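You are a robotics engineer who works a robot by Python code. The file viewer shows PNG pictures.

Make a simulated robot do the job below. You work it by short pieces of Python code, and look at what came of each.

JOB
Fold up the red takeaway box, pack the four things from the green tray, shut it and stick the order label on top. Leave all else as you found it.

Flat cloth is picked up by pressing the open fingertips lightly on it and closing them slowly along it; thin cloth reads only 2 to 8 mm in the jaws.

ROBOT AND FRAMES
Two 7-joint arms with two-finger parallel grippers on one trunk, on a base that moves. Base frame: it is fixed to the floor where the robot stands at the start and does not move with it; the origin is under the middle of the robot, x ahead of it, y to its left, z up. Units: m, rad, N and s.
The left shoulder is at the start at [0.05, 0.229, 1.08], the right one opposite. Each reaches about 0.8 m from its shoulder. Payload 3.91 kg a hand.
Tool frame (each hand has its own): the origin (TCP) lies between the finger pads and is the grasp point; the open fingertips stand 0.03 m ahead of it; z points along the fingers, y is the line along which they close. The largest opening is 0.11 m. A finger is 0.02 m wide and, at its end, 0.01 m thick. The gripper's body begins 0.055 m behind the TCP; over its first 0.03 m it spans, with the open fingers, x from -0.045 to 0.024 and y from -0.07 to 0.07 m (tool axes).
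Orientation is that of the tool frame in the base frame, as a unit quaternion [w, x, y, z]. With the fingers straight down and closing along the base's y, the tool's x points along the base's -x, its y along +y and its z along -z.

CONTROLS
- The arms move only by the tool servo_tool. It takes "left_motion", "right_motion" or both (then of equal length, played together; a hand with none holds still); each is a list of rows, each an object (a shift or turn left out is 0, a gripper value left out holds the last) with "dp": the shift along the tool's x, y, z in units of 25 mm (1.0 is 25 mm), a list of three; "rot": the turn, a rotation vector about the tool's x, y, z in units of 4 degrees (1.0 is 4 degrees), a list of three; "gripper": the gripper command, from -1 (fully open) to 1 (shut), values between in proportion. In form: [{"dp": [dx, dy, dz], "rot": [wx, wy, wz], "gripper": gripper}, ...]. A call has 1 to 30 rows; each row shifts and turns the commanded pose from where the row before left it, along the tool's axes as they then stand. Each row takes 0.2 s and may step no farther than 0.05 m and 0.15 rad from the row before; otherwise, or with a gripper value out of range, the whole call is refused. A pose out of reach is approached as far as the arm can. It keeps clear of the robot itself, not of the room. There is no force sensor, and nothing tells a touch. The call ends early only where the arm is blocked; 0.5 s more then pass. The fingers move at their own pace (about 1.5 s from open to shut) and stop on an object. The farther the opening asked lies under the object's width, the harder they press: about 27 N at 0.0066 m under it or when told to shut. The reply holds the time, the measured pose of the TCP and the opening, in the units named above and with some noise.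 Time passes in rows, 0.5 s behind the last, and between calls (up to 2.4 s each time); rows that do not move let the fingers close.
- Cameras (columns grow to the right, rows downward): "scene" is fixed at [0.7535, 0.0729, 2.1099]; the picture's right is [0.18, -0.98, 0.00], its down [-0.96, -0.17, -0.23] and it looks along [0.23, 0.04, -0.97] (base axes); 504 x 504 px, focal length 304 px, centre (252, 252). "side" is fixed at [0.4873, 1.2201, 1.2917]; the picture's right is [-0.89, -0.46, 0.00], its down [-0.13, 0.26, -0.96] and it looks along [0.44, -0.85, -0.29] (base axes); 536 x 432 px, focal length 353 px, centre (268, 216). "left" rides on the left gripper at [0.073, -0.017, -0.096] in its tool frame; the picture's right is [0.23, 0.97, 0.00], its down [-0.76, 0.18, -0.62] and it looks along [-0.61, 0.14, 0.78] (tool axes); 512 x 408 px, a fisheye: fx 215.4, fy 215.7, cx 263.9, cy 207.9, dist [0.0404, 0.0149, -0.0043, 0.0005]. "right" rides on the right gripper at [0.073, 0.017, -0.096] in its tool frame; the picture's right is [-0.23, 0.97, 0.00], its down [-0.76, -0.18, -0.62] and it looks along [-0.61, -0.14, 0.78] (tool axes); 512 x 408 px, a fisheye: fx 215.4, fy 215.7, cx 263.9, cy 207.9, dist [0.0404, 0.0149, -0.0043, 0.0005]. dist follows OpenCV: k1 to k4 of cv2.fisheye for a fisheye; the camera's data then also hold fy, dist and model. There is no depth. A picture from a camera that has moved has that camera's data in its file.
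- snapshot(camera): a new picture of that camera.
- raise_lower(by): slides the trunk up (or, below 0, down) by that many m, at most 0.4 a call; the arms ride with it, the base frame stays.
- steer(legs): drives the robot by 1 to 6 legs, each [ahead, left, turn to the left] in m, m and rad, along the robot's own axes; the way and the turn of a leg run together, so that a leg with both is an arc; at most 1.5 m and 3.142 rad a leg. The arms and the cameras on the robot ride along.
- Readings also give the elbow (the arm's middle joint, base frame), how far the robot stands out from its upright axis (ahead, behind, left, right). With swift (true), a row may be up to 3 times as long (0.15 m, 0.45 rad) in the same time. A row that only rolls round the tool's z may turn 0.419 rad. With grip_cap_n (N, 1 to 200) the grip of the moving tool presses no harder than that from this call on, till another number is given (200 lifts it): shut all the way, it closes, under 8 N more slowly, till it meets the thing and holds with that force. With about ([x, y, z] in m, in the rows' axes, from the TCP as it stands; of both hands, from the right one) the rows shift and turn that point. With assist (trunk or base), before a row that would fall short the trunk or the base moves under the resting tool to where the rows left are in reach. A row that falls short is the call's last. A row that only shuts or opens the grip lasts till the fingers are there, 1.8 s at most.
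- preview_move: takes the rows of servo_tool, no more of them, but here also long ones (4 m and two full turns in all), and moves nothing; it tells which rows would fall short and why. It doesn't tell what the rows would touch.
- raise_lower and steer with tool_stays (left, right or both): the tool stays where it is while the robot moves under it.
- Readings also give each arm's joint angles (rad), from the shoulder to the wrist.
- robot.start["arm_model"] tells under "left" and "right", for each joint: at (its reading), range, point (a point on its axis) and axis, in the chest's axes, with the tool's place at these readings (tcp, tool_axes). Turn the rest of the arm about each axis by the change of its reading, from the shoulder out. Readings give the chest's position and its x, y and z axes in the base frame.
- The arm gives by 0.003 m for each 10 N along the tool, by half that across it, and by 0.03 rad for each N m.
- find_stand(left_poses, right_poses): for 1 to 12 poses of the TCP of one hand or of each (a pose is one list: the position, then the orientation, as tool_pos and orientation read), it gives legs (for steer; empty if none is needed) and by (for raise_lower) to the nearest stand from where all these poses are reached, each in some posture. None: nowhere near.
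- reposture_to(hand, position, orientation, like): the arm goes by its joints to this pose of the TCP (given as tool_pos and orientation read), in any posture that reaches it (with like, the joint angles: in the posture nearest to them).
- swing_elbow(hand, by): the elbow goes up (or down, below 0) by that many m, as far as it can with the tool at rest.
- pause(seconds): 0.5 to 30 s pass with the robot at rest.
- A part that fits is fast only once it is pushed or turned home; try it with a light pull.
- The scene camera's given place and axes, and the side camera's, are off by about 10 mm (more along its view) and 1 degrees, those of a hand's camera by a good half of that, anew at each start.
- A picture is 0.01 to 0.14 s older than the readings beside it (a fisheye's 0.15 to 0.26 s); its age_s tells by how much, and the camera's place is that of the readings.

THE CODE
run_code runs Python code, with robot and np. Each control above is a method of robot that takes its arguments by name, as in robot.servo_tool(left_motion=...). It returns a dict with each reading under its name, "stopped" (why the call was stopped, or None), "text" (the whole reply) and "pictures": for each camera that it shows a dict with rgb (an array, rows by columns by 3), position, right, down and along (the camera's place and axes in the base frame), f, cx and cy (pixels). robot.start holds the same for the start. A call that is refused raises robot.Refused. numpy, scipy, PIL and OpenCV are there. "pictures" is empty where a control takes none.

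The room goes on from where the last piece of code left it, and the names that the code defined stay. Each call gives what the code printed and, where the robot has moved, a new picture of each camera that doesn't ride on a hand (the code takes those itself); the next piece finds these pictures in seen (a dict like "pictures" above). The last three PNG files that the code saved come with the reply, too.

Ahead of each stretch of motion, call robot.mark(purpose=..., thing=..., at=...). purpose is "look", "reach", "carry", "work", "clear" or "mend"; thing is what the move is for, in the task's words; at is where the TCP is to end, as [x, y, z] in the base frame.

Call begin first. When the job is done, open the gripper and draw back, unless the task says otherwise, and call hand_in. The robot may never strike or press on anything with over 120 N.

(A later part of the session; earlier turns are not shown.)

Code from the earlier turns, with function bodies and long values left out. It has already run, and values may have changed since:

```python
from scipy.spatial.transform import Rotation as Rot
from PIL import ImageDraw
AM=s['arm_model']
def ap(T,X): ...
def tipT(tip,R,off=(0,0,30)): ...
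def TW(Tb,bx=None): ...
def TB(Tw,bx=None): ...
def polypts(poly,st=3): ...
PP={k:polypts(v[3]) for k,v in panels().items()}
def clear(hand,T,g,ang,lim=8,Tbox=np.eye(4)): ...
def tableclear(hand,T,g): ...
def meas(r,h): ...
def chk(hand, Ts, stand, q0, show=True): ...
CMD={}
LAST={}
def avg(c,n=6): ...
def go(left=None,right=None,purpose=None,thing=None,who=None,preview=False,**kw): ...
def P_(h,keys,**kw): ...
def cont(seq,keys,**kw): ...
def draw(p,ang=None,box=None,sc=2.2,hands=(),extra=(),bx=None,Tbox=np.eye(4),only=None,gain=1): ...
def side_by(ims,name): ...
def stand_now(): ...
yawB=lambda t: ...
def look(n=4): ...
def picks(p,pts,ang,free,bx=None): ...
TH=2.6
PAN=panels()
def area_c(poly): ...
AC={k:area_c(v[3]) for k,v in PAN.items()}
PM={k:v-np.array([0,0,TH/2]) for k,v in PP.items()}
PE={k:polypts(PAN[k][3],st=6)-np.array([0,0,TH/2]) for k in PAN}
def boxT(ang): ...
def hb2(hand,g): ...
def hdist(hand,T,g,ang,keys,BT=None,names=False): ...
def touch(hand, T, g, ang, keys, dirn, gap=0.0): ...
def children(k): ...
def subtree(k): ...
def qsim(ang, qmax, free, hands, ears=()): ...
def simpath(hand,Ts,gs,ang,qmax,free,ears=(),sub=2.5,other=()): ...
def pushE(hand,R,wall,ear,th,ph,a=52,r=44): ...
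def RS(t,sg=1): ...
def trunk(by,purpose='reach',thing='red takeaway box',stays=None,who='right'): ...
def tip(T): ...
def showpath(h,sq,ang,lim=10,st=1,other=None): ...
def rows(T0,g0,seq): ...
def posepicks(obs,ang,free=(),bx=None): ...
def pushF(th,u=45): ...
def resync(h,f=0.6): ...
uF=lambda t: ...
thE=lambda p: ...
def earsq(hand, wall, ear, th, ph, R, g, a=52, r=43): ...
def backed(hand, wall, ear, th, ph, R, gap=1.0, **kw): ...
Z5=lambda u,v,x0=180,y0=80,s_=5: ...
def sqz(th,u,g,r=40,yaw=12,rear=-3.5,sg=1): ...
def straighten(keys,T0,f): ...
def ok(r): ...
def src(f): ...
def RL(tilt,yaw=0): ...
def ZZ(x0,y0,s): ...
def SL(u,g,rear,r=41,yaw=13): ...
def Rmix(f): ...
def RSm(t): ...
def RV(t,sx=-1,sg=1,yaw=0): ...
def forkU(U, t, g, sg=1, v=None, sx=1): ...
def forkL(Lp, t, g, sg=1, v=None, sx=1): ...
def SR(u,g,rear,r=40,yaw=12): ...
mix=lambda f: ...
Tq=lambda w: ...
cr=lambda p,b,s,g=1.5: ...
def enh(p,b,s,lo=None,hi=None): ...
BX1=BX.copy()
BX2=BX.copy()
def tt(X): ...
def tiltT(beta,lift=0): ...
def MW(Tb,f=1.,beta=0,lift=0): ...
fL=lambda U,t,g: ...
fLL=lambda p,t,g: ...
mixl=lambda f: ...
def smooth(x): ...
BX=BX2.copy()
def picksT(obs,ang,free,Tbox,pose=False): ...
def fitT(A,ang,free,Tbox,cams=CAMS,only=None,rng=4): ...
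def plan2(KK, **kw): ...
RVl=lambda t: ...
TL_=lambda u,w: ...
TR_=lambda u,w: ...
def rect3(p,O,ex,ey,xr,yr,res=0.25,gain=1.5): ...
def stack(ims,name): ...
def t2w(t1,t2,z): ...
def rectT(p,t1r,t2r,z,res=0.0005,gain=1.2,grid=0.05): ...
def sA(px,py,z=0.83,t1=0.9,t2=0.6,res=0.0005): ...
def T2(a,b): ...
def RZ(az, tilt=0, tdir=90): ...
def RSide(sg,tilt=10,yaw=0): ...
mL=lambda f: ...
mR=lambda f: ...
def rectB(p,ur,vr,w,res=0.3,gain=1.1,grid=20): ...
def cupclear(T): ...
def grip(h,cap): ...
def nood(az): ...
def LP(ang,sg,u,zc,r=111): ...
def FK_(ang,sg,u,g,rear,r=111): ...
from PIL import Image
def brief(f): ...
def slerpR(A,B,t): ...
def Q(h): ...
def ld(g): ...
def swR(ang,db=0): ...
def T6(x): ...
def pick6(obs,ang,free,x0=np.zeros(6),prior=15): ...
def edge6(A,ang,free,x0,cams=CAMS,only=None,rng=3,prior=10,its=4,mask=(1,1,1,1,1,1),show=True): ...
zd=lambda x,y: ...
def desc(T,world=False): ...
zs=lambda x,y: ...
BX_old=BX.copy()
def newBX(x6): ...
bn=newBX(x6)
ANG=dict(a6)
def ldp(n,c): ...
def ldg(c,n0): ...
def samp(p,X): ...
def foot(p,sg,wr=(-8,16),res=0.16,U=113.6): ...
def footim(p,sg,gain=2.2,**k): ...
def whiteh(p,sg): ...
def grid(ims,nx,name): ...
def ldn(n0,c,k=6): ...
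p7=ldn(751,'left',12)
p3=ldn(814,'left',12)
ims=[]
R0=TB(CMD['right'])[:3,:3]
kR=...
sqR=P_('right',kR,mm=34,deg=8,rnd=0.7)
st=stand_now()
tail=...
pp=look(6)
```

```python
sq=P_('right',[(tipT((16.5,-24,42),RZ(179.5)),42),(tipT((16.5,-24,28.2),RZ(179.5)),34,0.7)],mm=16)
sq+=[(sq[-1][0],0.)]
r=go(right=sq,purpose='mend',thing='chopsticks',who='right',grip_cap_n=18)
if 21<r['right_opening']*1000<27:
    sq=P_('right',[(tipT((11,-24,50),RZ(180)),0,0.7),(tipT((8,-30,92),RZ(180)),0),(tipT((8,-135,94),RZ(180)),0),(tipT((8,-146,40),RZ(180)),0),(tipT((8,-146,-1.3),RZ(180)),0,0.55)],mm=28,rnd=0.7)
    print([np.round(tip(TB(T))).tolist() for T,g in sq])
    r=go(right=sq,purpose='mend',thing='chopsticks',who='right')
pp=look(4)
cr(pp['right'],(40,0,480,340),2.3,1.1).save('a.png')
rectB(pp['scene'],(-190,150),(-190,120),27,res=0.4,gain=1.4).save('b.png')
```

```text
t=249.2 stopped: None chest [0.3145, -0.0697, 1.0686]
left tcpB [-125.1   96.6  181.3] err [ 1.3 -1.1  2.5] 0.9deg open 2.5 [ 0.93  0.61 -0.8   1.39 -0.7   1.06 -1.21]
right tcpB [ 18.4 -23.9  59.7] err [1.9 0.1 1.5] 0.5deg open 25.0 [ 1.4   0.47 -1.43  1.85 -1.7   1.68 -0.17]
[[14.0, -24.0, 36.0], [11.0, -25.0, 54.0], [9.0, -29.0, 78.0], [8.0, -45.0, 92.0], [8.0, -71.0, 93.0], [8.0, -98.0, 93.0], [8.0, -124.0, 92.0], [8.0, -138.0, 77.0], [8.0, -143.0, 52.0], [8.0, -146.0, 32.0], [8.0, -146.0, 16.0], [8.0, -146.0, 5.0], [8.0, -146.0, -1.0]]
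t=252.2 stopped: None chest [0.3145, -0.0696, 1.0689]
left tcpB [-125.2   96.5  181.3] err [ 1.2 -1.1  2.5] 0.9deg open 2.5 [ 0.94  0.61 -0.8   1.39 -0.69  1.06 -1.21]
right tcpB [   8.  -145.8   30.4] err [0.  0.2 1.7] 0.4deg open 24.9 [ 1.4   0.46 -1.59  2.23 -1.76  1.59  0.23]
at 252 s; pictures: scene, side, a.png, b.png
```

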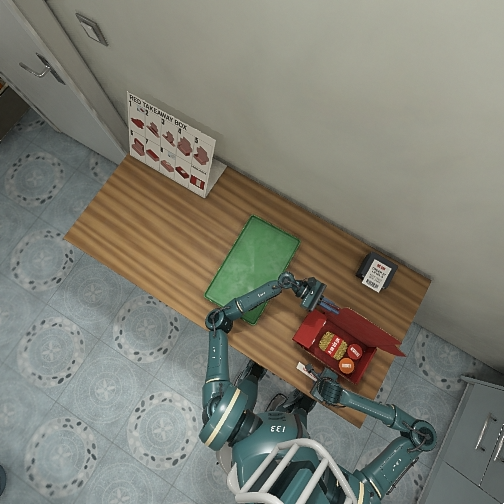

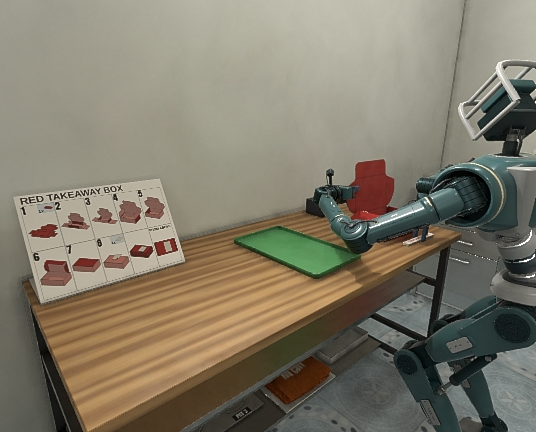

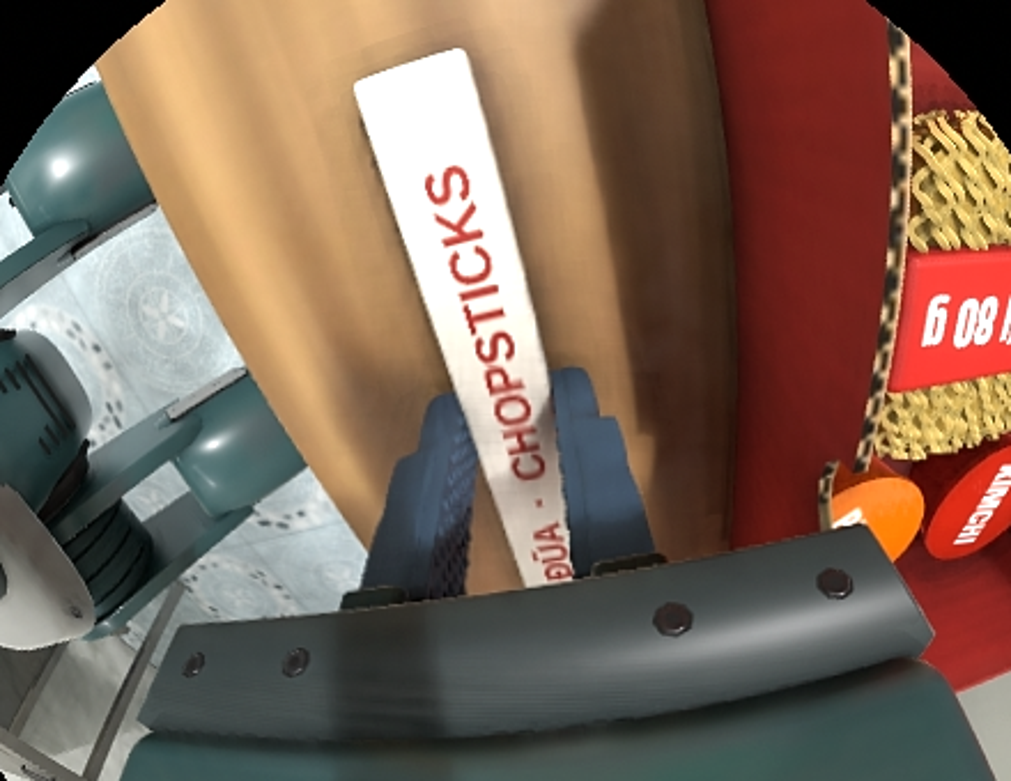

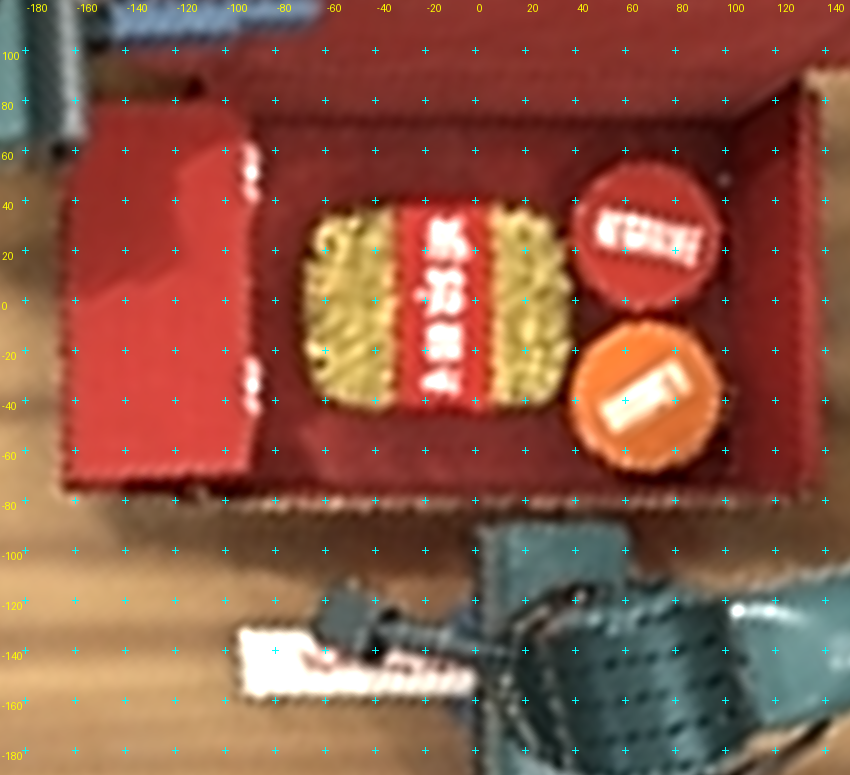

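```python
sq=[(CMD['right'],42.)]
sq=cont(sq,[(tipT((8,-146,35),RZ(180)),44),(tipT((4,-138,92),RZ(180)),52),(tipT((-14,-20,96),RZ(180)),94),(tipT((-18.5,-1,62),RZ(180)),96,0.9),(tipT((-18.5,-1,22),RZ(180)),96,0.8),(tipT((-18.5,-1,4),RZ(180)),92,0.6)],mm=30,rnd=0.7)
sq+=[(sq[-1][0],83.)]
showpath('right',sq,ANG,lim=14,other=(TB(CMD['left']),3))
```

```text
[   8. -146.   -1.] 42 {'F': 'body:13'} tab 0.2 167
[   8. -146.   12.] 43 {} tab 13.4 167
[   8. -145.   37.] 44 {} tab 38.2 166
[   6. -142.   66.] 48 {} tab 67.2 163
[   3. -131.   87.] 53 {} tab 89.0 155
[  -1. -106.   93.] 63 {} tab 94.6 134
[ -5. -77.  94.] 74 {} tab 95.6 110
[-10. -48.  95.] 84 {} tab 96.5 89
[-14. -23.  91.] 94 {} tab 92.4 72
[-17.  -7.  73.] 95 {} tab 74.2 57
[-18.  -1.  50.] 96 {} tab 51.1 49
[-19.  -1.  27.] 96 {'F': 'F-:14'} tab 28.4 49
[-19.  -1.  11.] 94 {'base': 'f+:11'} tab 12.5 49
[-19.  -1.   4.] 92 {'base': 'f+:4', 'F': 'c-:12'} tab 5.5 51
[-19.  -1.   4.] 83 {'base': 'f+:4'} tab 5.5 51
at 252 s; pictures: none, as the robot has not moved
```

```python
r=go(right=sq,purpose='mend',thing='noodles',who='right',grip_cap_n=200)
g=grip('right',8); print(g)
pp=look(4)
cr(pp['right'],(40,0,480,340),2.3,1.1).save('a.png')
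sq=P_('right',[(tipT((-19,-2,22),RZ(180)),0,0.7),(tipT((-18,-3,38),RZ(188)),0),(tipT((-12,-6,38),RZ(262)),0),(tipT((-7.5,-6,26),RZ(270)),0),(tipT((-6.5,-6,4.3),RZ(270)),0,0.6)],mm=18,deg=8,rnd=0.6)
showpath('right',sq,ANG,lim=20,other=(TB(CMD['left']),3))
```

```text
t=256.4 stopped: None chest [0.3145, -0.0696, 1.0689]
left tcpB [-125.1   96.6  181.3] err [ 1.3 -1.1  2.5] 1.0deg open 2.5 [ 0.94  0.61 -0.8   1.39 -0.69  1.06 -1.21]
right tcpB [-18.   -1.9  35.3] err [ 0.5 -0.9  1.3] 0.2deg open 82.6 [ 1.42  0.35 -1.52  1.68 -1.71  1.58 -0.22]
t=257.5 stopped: None chest [0.3145, -0.0697, 1.0689]
left tcpB [-125.2   96.5  181.3] err [ 1.2 -1.1  2.5] 0.9deg open 2.5 [ 0.94  0.61 -0.8   1.39 -0.69  1.06 -1.21]
right tcpB [-17.9  -2.   35.6] err [ 0.6 -1.   1.6] 0.2deg open 75.1 [ 1.42  0.35 -1.52  1.68 -1.71  1.58 -0.21]
75.1
[-19.  -1.   9.] 0 {'base': 'f+:9'} tab 10.9 50
[-19.  -2.  20.] 0 {'base': 'f-:20'} tab 21.3 51
[-18.  -3.  33.] 0 {} tab 34.3 52
[-18.  -3.  38.] 0 {} tab 39.5 49
[-17.  -4.  38.] 0 {} tab 39.5 48
[-16.  -4.  38.] 0 {} tab 39.5 50
[-16.  -4.  38.] 0 {} tab 39.5 53
[-15.  -4.  38.] 0 {} tab 39.5 54
[-14.  -5.  38.] 0 {} tab 39.5 53
[-14.  -5.  38.] 0 {} tab 39.5 51
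[-13.  -5.  38.] 0 {} tab 39.5 52
[-13.  -6.  38.] 0 {} tab 39.5 56
[-11.  -6.  36.] 0 {} tab 37.6 63
[-8. -6. 27.] 0 {} tab 28.6 70
[-7. -6. 17.] 0 {'base': 'f+:17'} tab 18.1 74
[-7. -6.  8.] 0 {'base': 'f+:8'} tab 9.9 73
[-7. -6.  4.] 0 {'base': 'f+:4'} tab 5.8 73
at 258 s; pictures: scene, side, a.png
```

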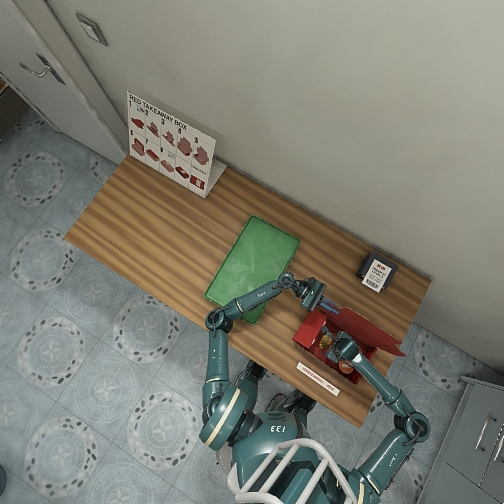

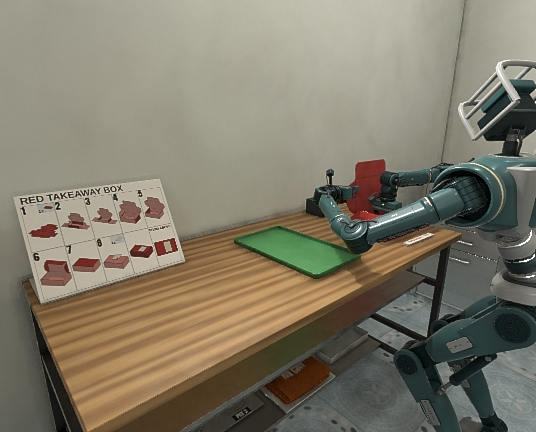

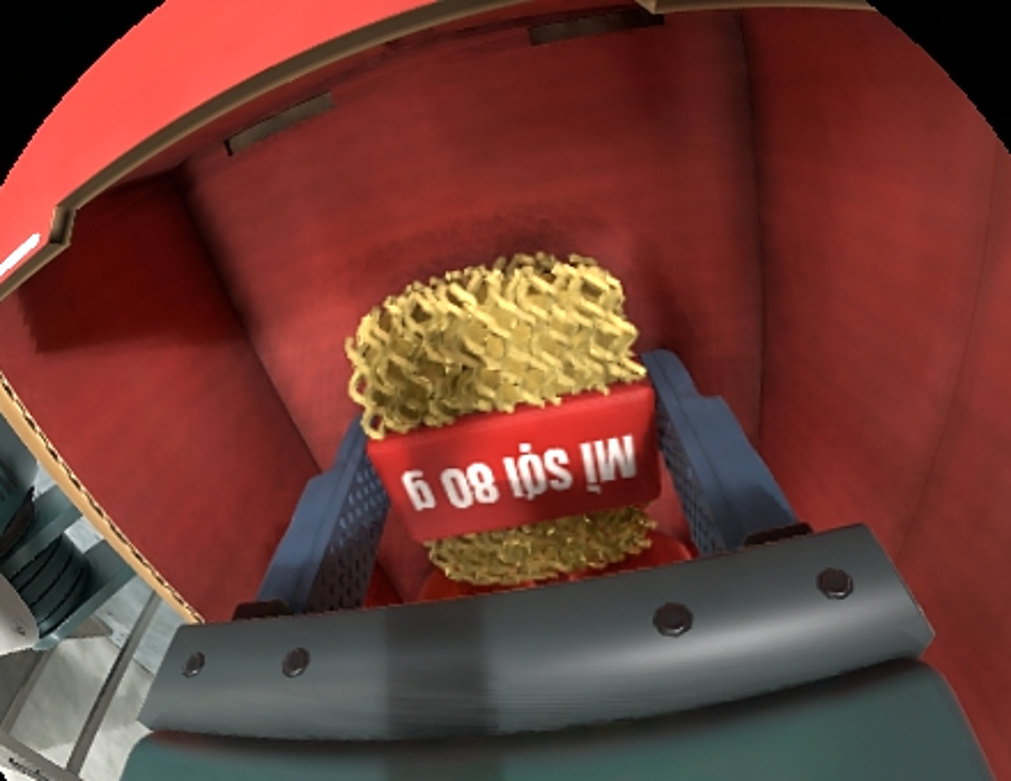

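```python
M3=pp
sq=P_('right',[(tipT((-23,-1.5,11),RZ(180)),0,0.6),(tipT((-22,-2,25),RZ(180)),0,0.8),(tipT((-20,-3,38),RZ(188)),0),(tipT((-12,-6,38),RZ(262)),0),(tipT((-7.5,-6,26),RZ(270)),0),(tipT((-6.5,-6,4.3),RZ(270)),0,0.6)],mm=18,deg=8,rnd=0.6)
r=go(right=sq,purpose='mend',thing='noodles',who='right')
pp=look(4)
cr(pp['right'],(40,0,480,340),2.3,1.1).save('a.png')
rectB(M3['right'],(-140,-70),(-90,90),0,res=0.2,gain=2.0,grid=10).save('b.png')
```

```text
t=261.3 stopped: None chest [0.3144, -0.0696, 1.0689]
left tcpB [-125.2   96.6  181.2] err [ 1.1 -1.   2.4] 0.9deg open 2.5 [ 0.94  0.61 -0.8   1.39 -0.69  1.06 -1.21]
right tcpB [-6.7 -6.1 37.4] err [-0.2 -0.1  3.1] 0.5deg open 66.8 [ 1.45  0.39 -1.55  1.72 -1.69  1.56 -1.78]
at 261 s; pictures: scene, side, a.png, b.png
```

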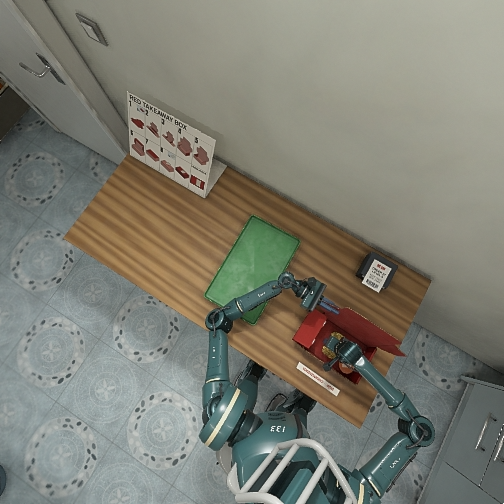

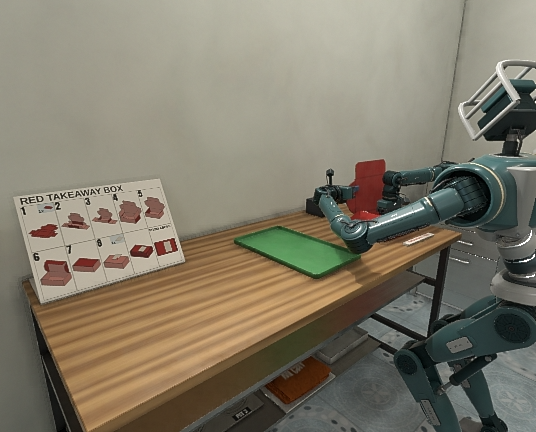

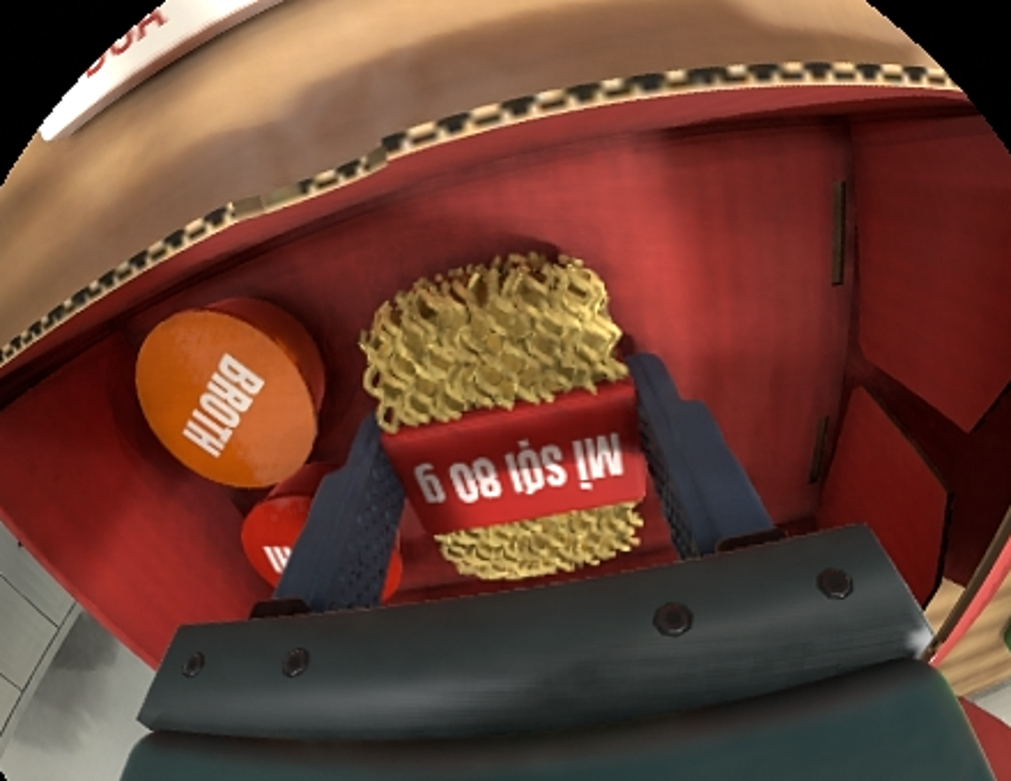

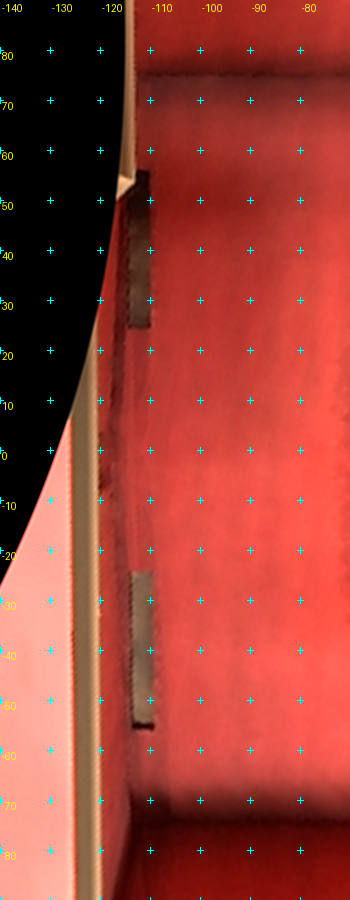

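```python
M4=pp
sq=[(CMD['right'],86.)]*2
sq=cont(sq,[(tipT((-7,-6,40),RZ(270)),86,0.8),(tipT((10,-8,80),RZ(270,4,90)),66),(tipT((95,-22,98),RZ(270,22,90)),26),(tipT((117,-26,88),RZ(270,32,90)),24,0.7)],mm=28,deg=7,rnd=0.6)
showpath('right',sq,ANG,lim=16,other=(TB(CMD['left']),3))
Tf=tipT((117,8,18),RZ(270,32,90)); print(desc(Tf), clear('right',Tf,10,ANG,lim=20), tableclear('right',Tf,10), ap(Tf,[[24,0,-55],[10,0,30],[60,0,-88],[92,0,-88]]).round(1))
go(right=sq,preview=True)
```

```text
[-7. -6.  4.] 86 {'base': 'f+:4'} tab 5.8 73
[-7. -6.  4.] 86 {'base': 'f+:4'} tab 5.8 73
[-7. -6. 14.] 86 {'base': 'f-:14'} tab 15.7 74
[-6. -6. 33.] 86 {} tab 34.7 72
[ 0. -7. 57.] 77 {} tab 58.5 78
[15. -9. 78.] 65 {} tab 78.6 90
[ 39. -13.  86.] 52 {} tab 85.6 113
[ 65. -17.  91.] 40 {} tab 90.2 140
[ 90. -21.  96.] 28 {} tab 93.8 166
[104. -24.  94.] 25 {} tab 90.8 183
[113. -25.  90.] 24 {'oR': 'f-:14', 'sR': 'f-:15', 'iR': 'f-:16'} tab 86.4 194
[117. -26.  88.] 24 {'oR': 'f-:15', 'sR': 'f+:14', 'iR': 'f+:14'} tab 84.2 199
[117.   8.  18.] z[ 0.    0.53 -0.85] x[-0.  -0.8 -0.5] {'base': 'f+:13', 'eFR': 'f-:5', 'eBR': 'f-:5', 'oR': 'c-:3', 'sR': 'F+:1', 'iR': 'f+:3'} 14.2 [[ 117.   -57.4   77.4]
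 [ 117.    -0.5   12.7]
 [ 117.  -105.4   86.3]
 [ 117.  -132.6   69.3]]
12 rows; every row is in reach
at 261 s; pictures: scene, side
```

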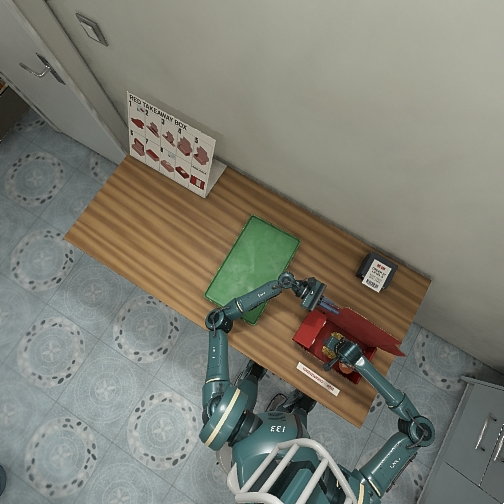

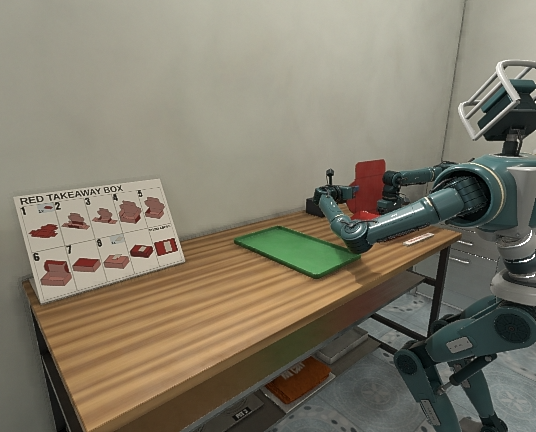

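```python
r=go(right=sq,purpose='mend',thing='red takeaway box right wall tabs',who='right',grip_cap_n=200)
pp=look(6); M5=pp
draw(pp['right'],ANG,(40,0,500,340),2.2,gain=1.2).save('a.png')
S_=avg('scene',10)
rectB(S_,(-190,150),(-120,120),27,res=0.35,gain=1.4).save('b.png')
rectB(pp['right'],(-70,140),(-95,95),27,res=0.25,gain=1.3).save('c.png')
```

```text
t=264.4 stopped: None chest [0.3129, -0.07, 1.0659]
left tcpB [-125.2   96.5  181.3] err [ 1.1 -1.2  2.5] 0.9deg open 2.5 [ 0.94  0.61 -0.8   1.39 -0.69  1.06 -1.2 ]
right tcpB [116.3 -41.9 115.1] err [-0.7  0.   1.7] 0.2deg open 24.4 [ 1.6   0.9  -1.55  2.42 -2.08  1.57 -1.59]
at 264 s; pictures: scene, side, a.png, b.png, c.png
```

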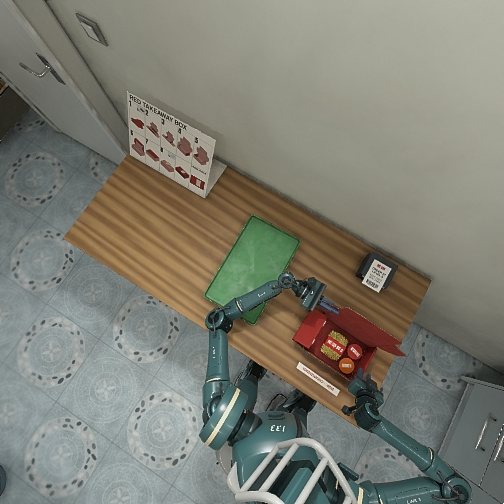

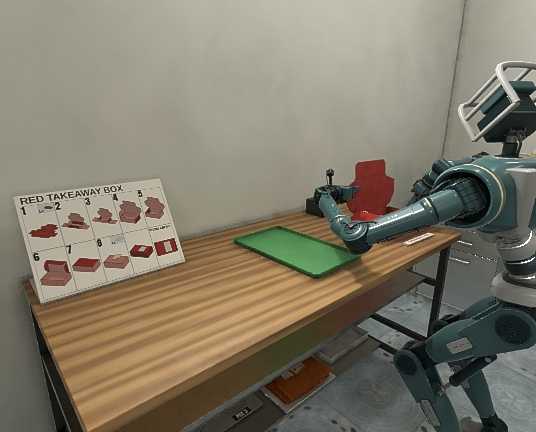

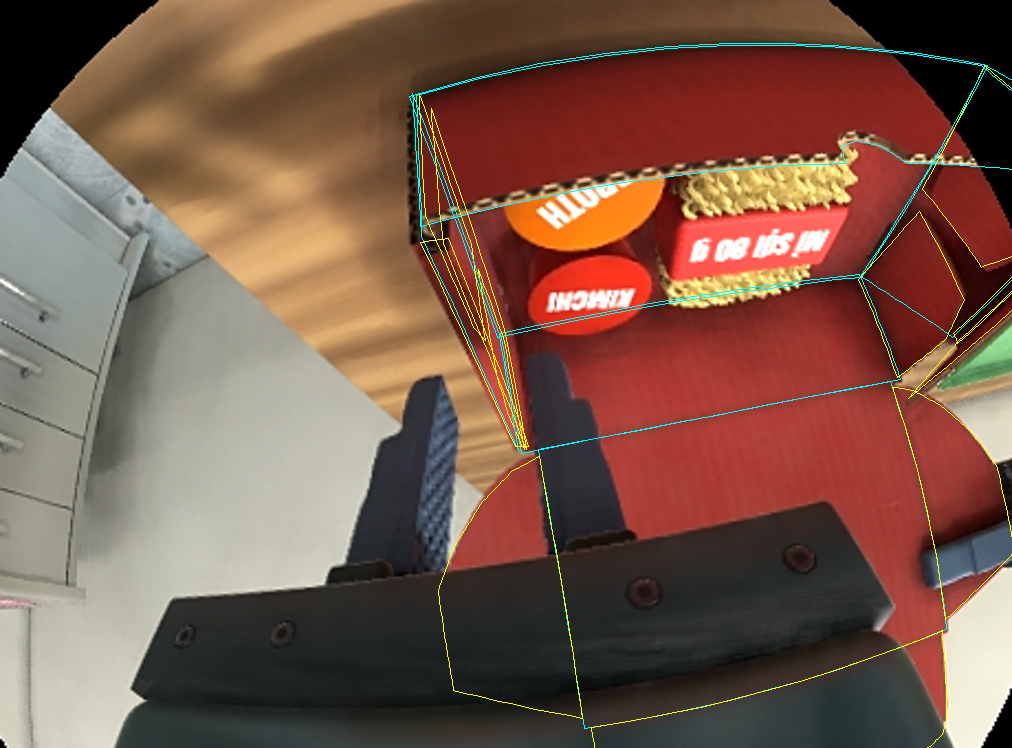

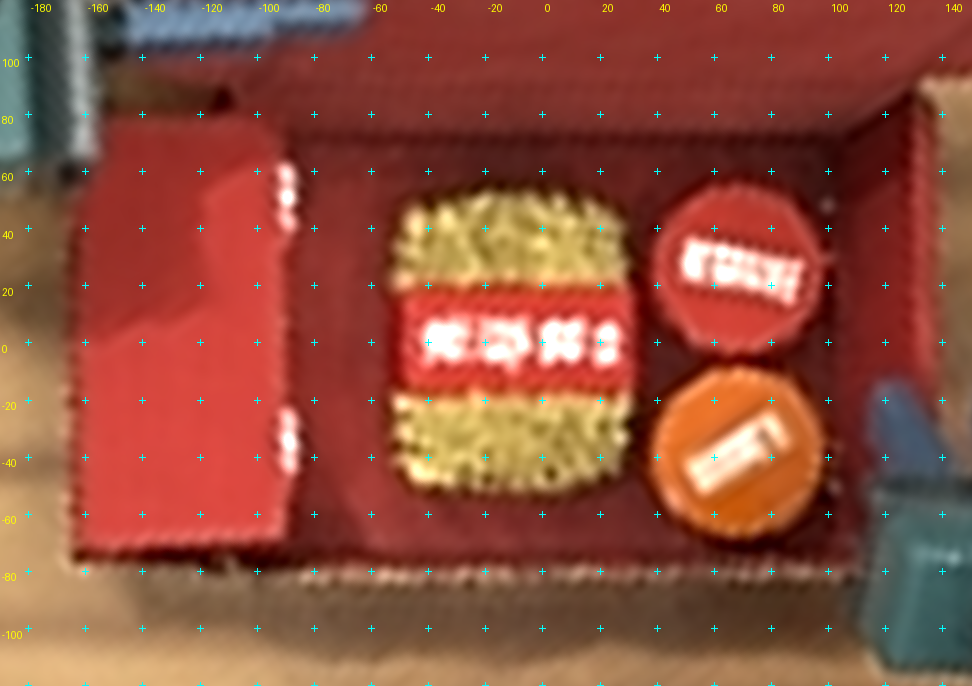

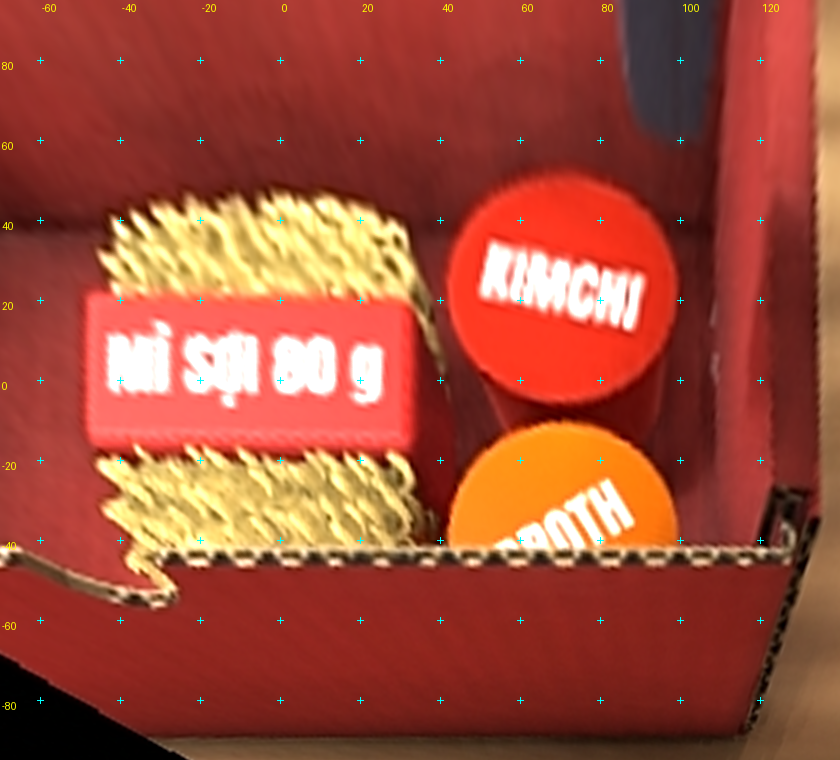

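```python
R_=avg('right',16); M5['right']=R_
x6,a6=edge6(M5,ANG,['F','B','lid'],np.zeros(6),cams=['right','scene'],prior=3,mask=(1,1,0,0,0,1),only=['base','F','B','lid','oR','dR'])
def endview(p,vv=-74,ur=(100,130),wr=(55,85),res=0.05,gain=2.0):
    u=np.arange(ur[0],ur[1],res); w=np.arange(wr[1],wr[0],-res); U,W=np.meshgrid(u,w); I=samp(p,np.stack([U,np.full_like(U,vv),W],-1))
    im=Image.fromarray(np.clip(I*gain,0,255).astype(np.uint8)); d=ImageDraw.Draw(im)
    for a in range(int(ur[0]),int(ur[1]),5):
        for b in range(int(wr[0]),int(wr[1]),5):
            x,y=(a-ur[0])/res,(wr[1]-b)/res; d.line([(x-3,y),(x+3,y)],fill=(0,255,255)); d.line([(x,y-3),(x,y+3)],fill=(0,255,255))
            if b==wr[0]+5: d.text((x+3,y),str(a),fill=(255,255,0))
            if a==ur[0]: d.text((x+3,y),str(b),fill=(255,255,0))
    return im
side_by([endview(R_),cr(R_,(215,30,295,130),6,2.0)],'a.png')
```

```text
[61, 98] rms 1.22 [2.2 0.9 0.  0.  0.  0.3] {'F': 87.7, 'B': 84.0, 'lid': -0.2}
at 264 s; pictures: a.png
```

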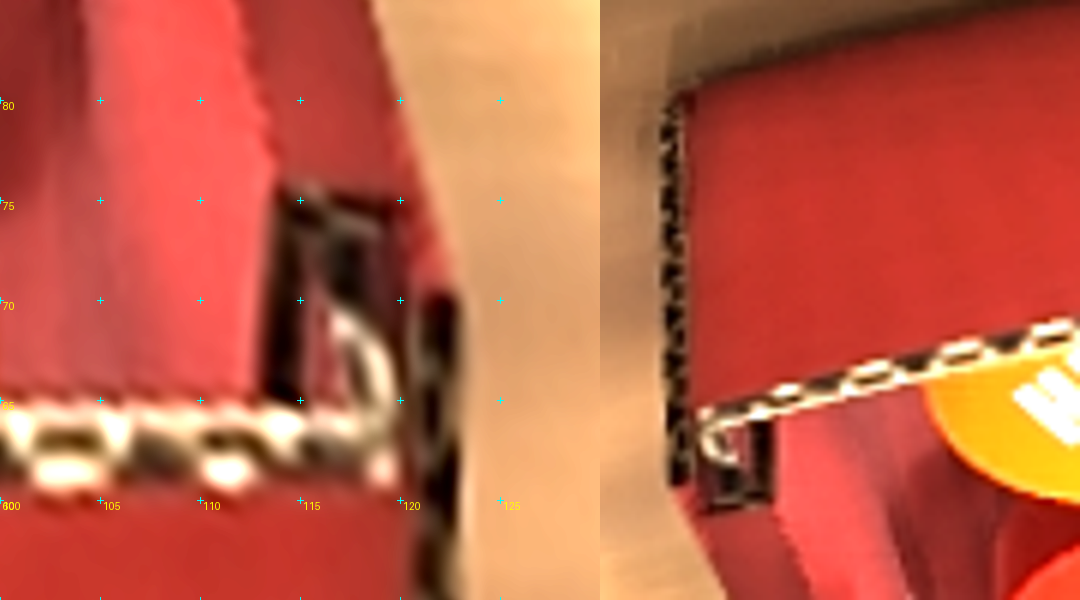

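```python
RP=RZ(270,32,90)
sq=P_('right',[(tipT((118.7,-17,70),RP),24,0.8),(tipT((118.7,-5,45),RP),17),(tipT((118.7,6,19),RP),15,0.8)],mm=20,rnd=0.3)
r=go(right=sq,purpose='mend',thing='red takeaway box right wall tabs',who='right')
g=grip('right',20)
R1=avg('right',12); S1=avg('scene',8)
side_by([endview(R1),cr(R1,(160,100,360,300),3,1.8)],'a.png')
print(desc(meas(LAST['r'],'right'),True))
```

```text
t=266.1 stopped: None chest [0.3129, -0.07, 1.0659]
left tcpB [-125.3   96.6  181.3] err [ 1.  -1.1  2.5] 0.9deg open 2.5 [ 0.94  0.61 -0.8   1.39 -0.69  1.06 -1.2 ]
right tcpB [118.1 -10.2  46.7] err [-0.6 -0.3  2.3] 0.2deg open 15.2 [ 1.45  0.88 -1.66  2.3  -2.31  1.43 -1.63]
t=267.3 stopped: None chest [0.313, -0.0702, 1.0659]
left tcpB [-125.1   96.7  181. ] err [ 1.2 -1.   2.2] 1.0deg open 2.5 [ 0.94  0.61 -0.8   1.39 -0.69  1.05 -1.2 ]
right tcpB [118.1 -10.1  46.7] err [-0.6 -0.2  2.3] 0.2deg open 9.2 [ 1.45  0.88 -1.66  2.3  -2.31  1.43 -1.63]
[118.    5.8  21.3] z[-0.    0.53 -0.85] x[ 0.  -0.8 -0.5]
at 267 s; pictures: scene, side, a.png
```

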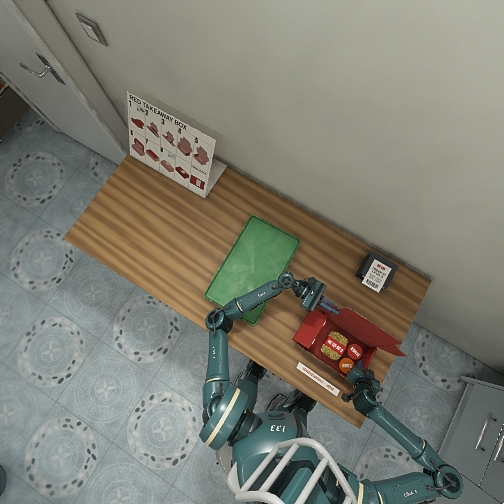

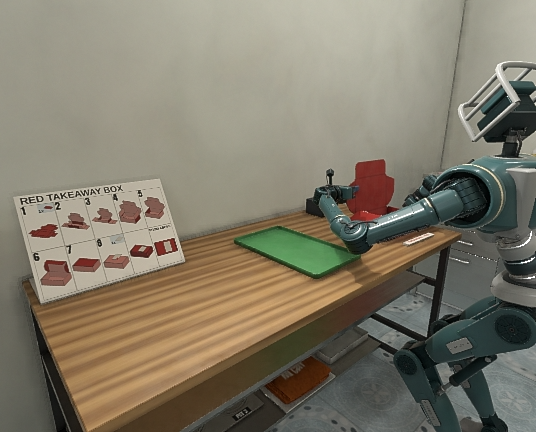

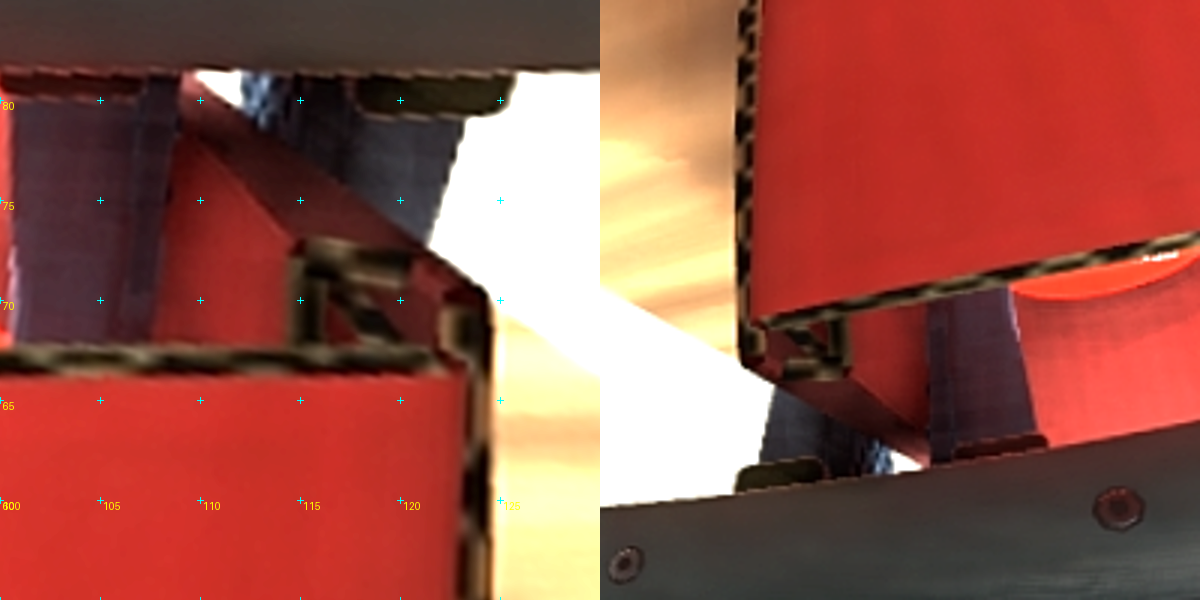

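```python
sq=P_('right',[(tipT((118.7,6,8),RP),0)],mm=4)
r=go(right=sq,purpose='work',thing='red takeaway box right wall tabs',who='right',grip_cap_n=8)
R2=avg('right',12)
print(desc(meas(LAST['r'],'right'),True))
side_by([endview(R1),endview(R2)],'a.png'); side_by([cr(R1,(160,140,360,340),3,1.8),cr(R2,(160,140,360,340),3,1.8)],'b.png')
```

```text
t=268.4 stopped: None chest [0.3125, -0.0698, 1.0658]
left tcpB [-125.2   96.1  181.3] err [ 1.1 -1.6  2.5] 0.8deg open 2.5 [ 0.94  0.61 -0.8   1.39 -0.69  1.05 -1.2 ]
right tcpB [118.1 -10.   42.2] err [-0.6 -0.1  8.8] 0.5deg open 9.9 [ 1.44  0.88 -1.67  2.29 -2.33  1.42 -1.62]
[118.    6.1  16.9] z[-0.01  0.54 -0.84] x[-0.  -0.8 -0.5]
at 268 s; pictures: scene, side, a.png, b.png
```

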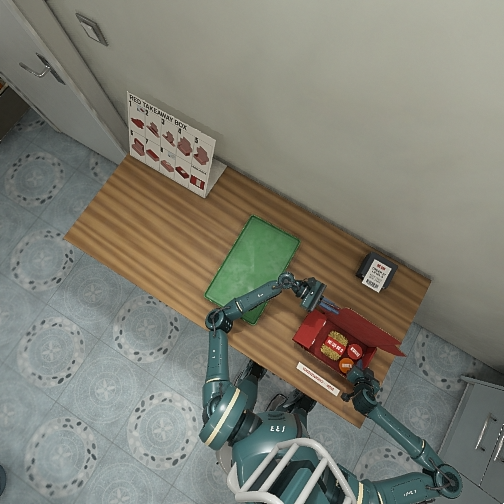

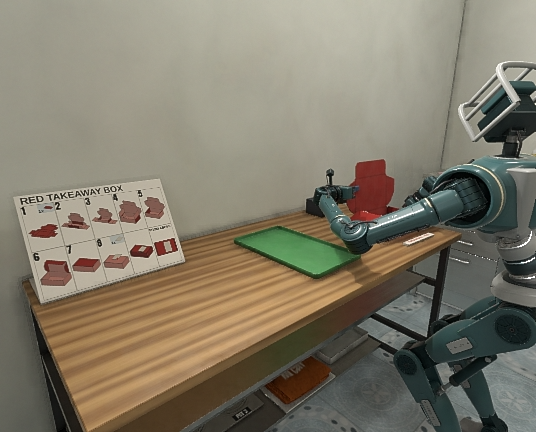

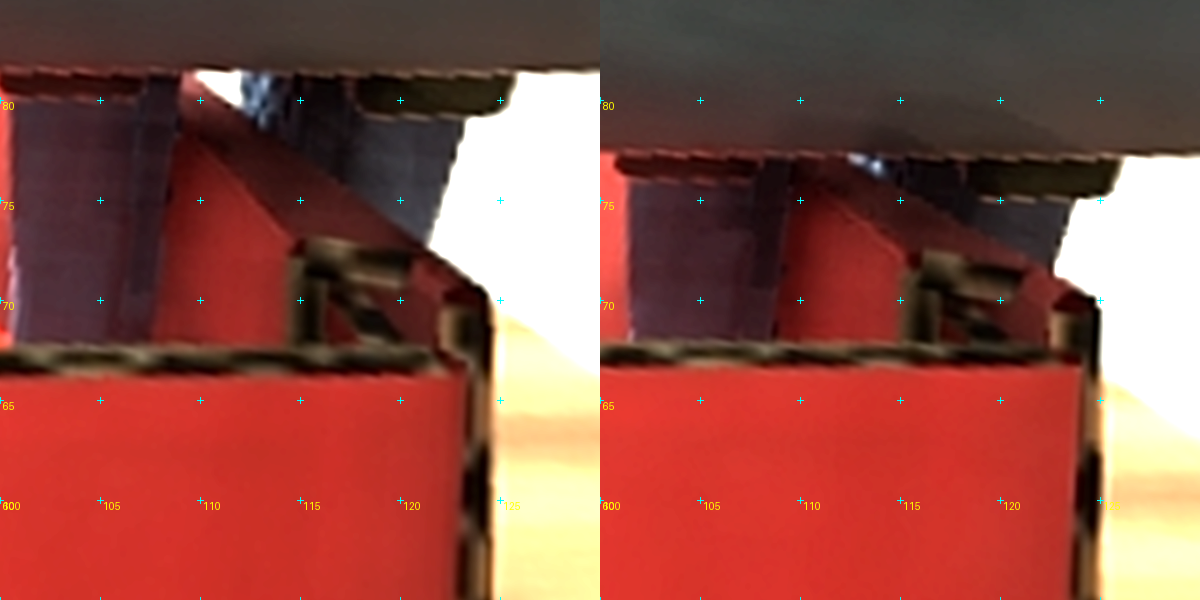

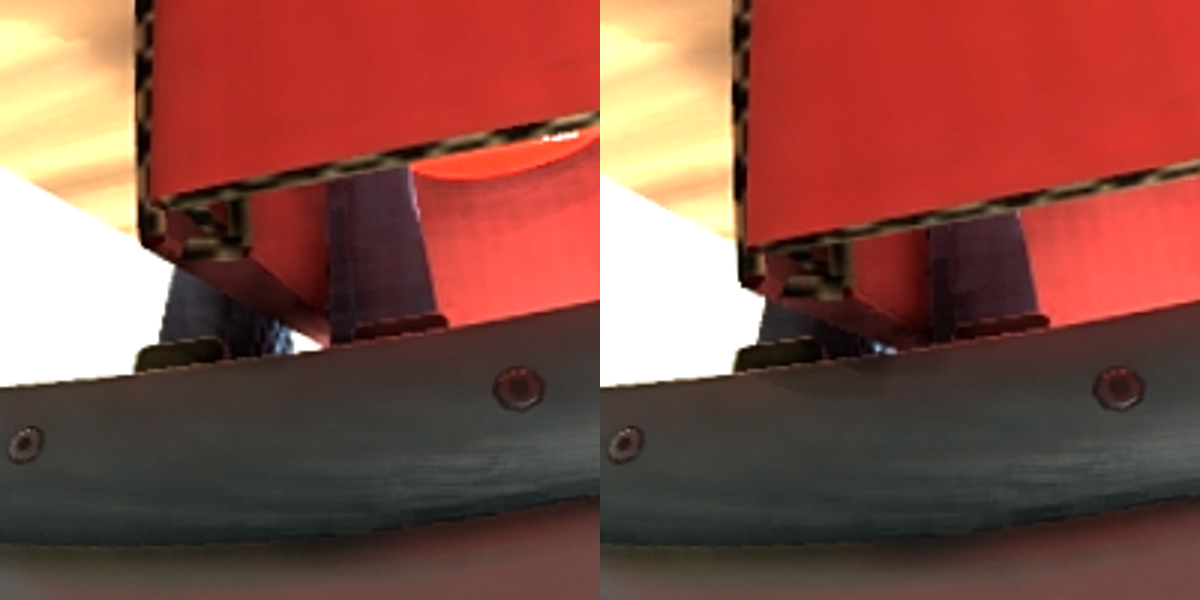

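```python
S2=avg('scene',8)
sq=P_('right',[(tipT((118.7,6,2.5),RP),0)],mm=3)
r=go(right=sq,purpose='work',thing='red takeaway box right wall tabs',who='right')
R3=avg('right',12); S3=avg('scene',8)
print(desc(meas(LAST['r'],'right'),True))
side_by([endview(R2),endview(R3)],'a.png'); side_by([rectB(x,(80,150),(-85,85),0,res=0.3,gain=2.4) for x in (S_,S1,S2,S3)],'b.png')
```

```text
t=269.3 stopped: None chest [0.3125, -0.0695, 1.0663]
left tcpB [-125.5   96.7  182.7] err [ 0.9 -0.9  3.9] 0.8deg open 2.5 [ 0.94  0.61 -0.8   1.39 -0.69  1.05 -1.2 ]
right tcpB [118.8 -10.4  38.9] err [ 0.1 -0.5 11. ] 0.4deg open 10.0 [ 1.43  0.88 -1.67  2.29 -2.34  1.42 -1.62]
[118.5   5.6  13.5] z[-0.01  0.53 -0.85] x[ 0.  -0.8 -0.5]
at 269 s; pictures: scene, side, a.png, b.png
```

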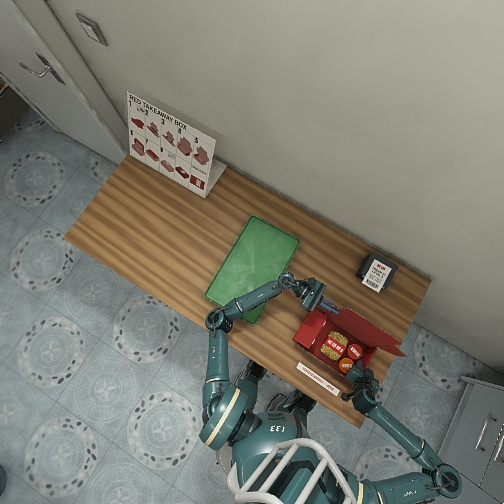

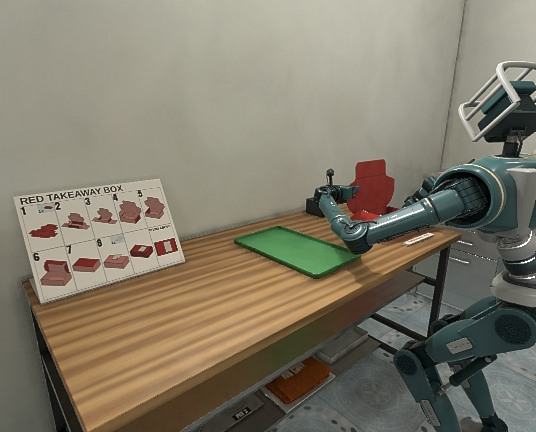

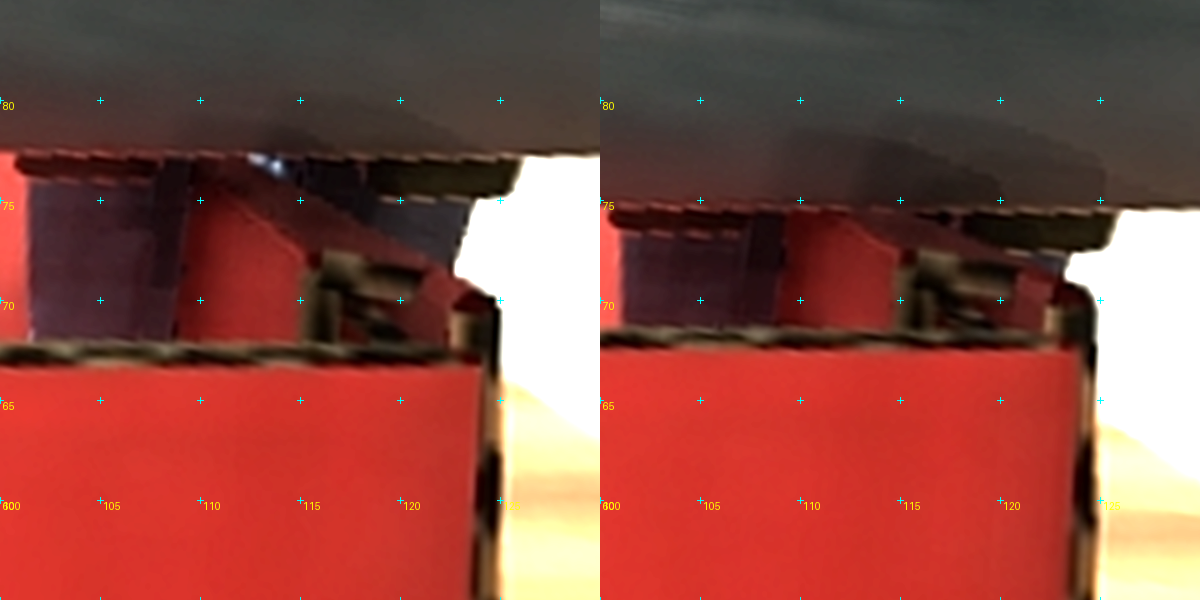

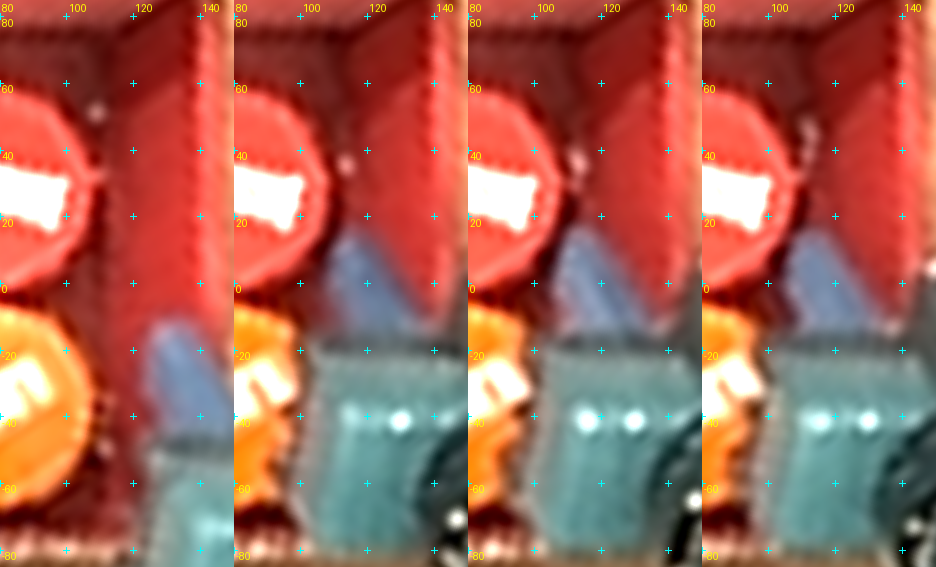

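```python
def Rv(deg): return Rot.from_euler('y',deg,degrees=True).as_matrix()
RP2=Rv(-4)@RP
sq=P_('right',[(tipT((118.9,6,10.5),RP),0),(tipT((121.4,6,11.5),RP2),0)],mm=5,deg=2.5)
r=go(right=sq,purpose='work',thing='red takeaway box right wall tabs',who='right',grip_cap_n=12)
R4=avg('right',12); S4=avg('scene',8)
print(desc(meas(LAST['r'],'right'),True))
side_by([endview(R3),endview(R4)],'a.png'); side_by([rectB(x,(80,150),(-85,85),0,res=0.3,gain=2.4) for x in (S_,S1,S3,S4)],'b.png')
```

```text
t=270.8 stopped: None chest [0.3124, -0.0706, 1.0661]
left tcpB [-124.9   97.3  181.4] err [ 1.5 -0.3  2.6] 1.0deg open 2.6 [ 0.94  0.61 -0.8   1.39 -0.69  1.06 -1.21]
right tcpB [118.9 -10.3  39.3] err [-0.7 -0.4  2.4] 1.6deg open 10.3 [ 1.44  0.86 -1.68  2.28 -2.33  1.46 -1.64]
[119.9   5.7  13.9] z[ 0.03  0.53 -0.85] x[ 0.  -0.8 -0.5]
at 271 s; pictures: scene, side, a.png, b.png
```

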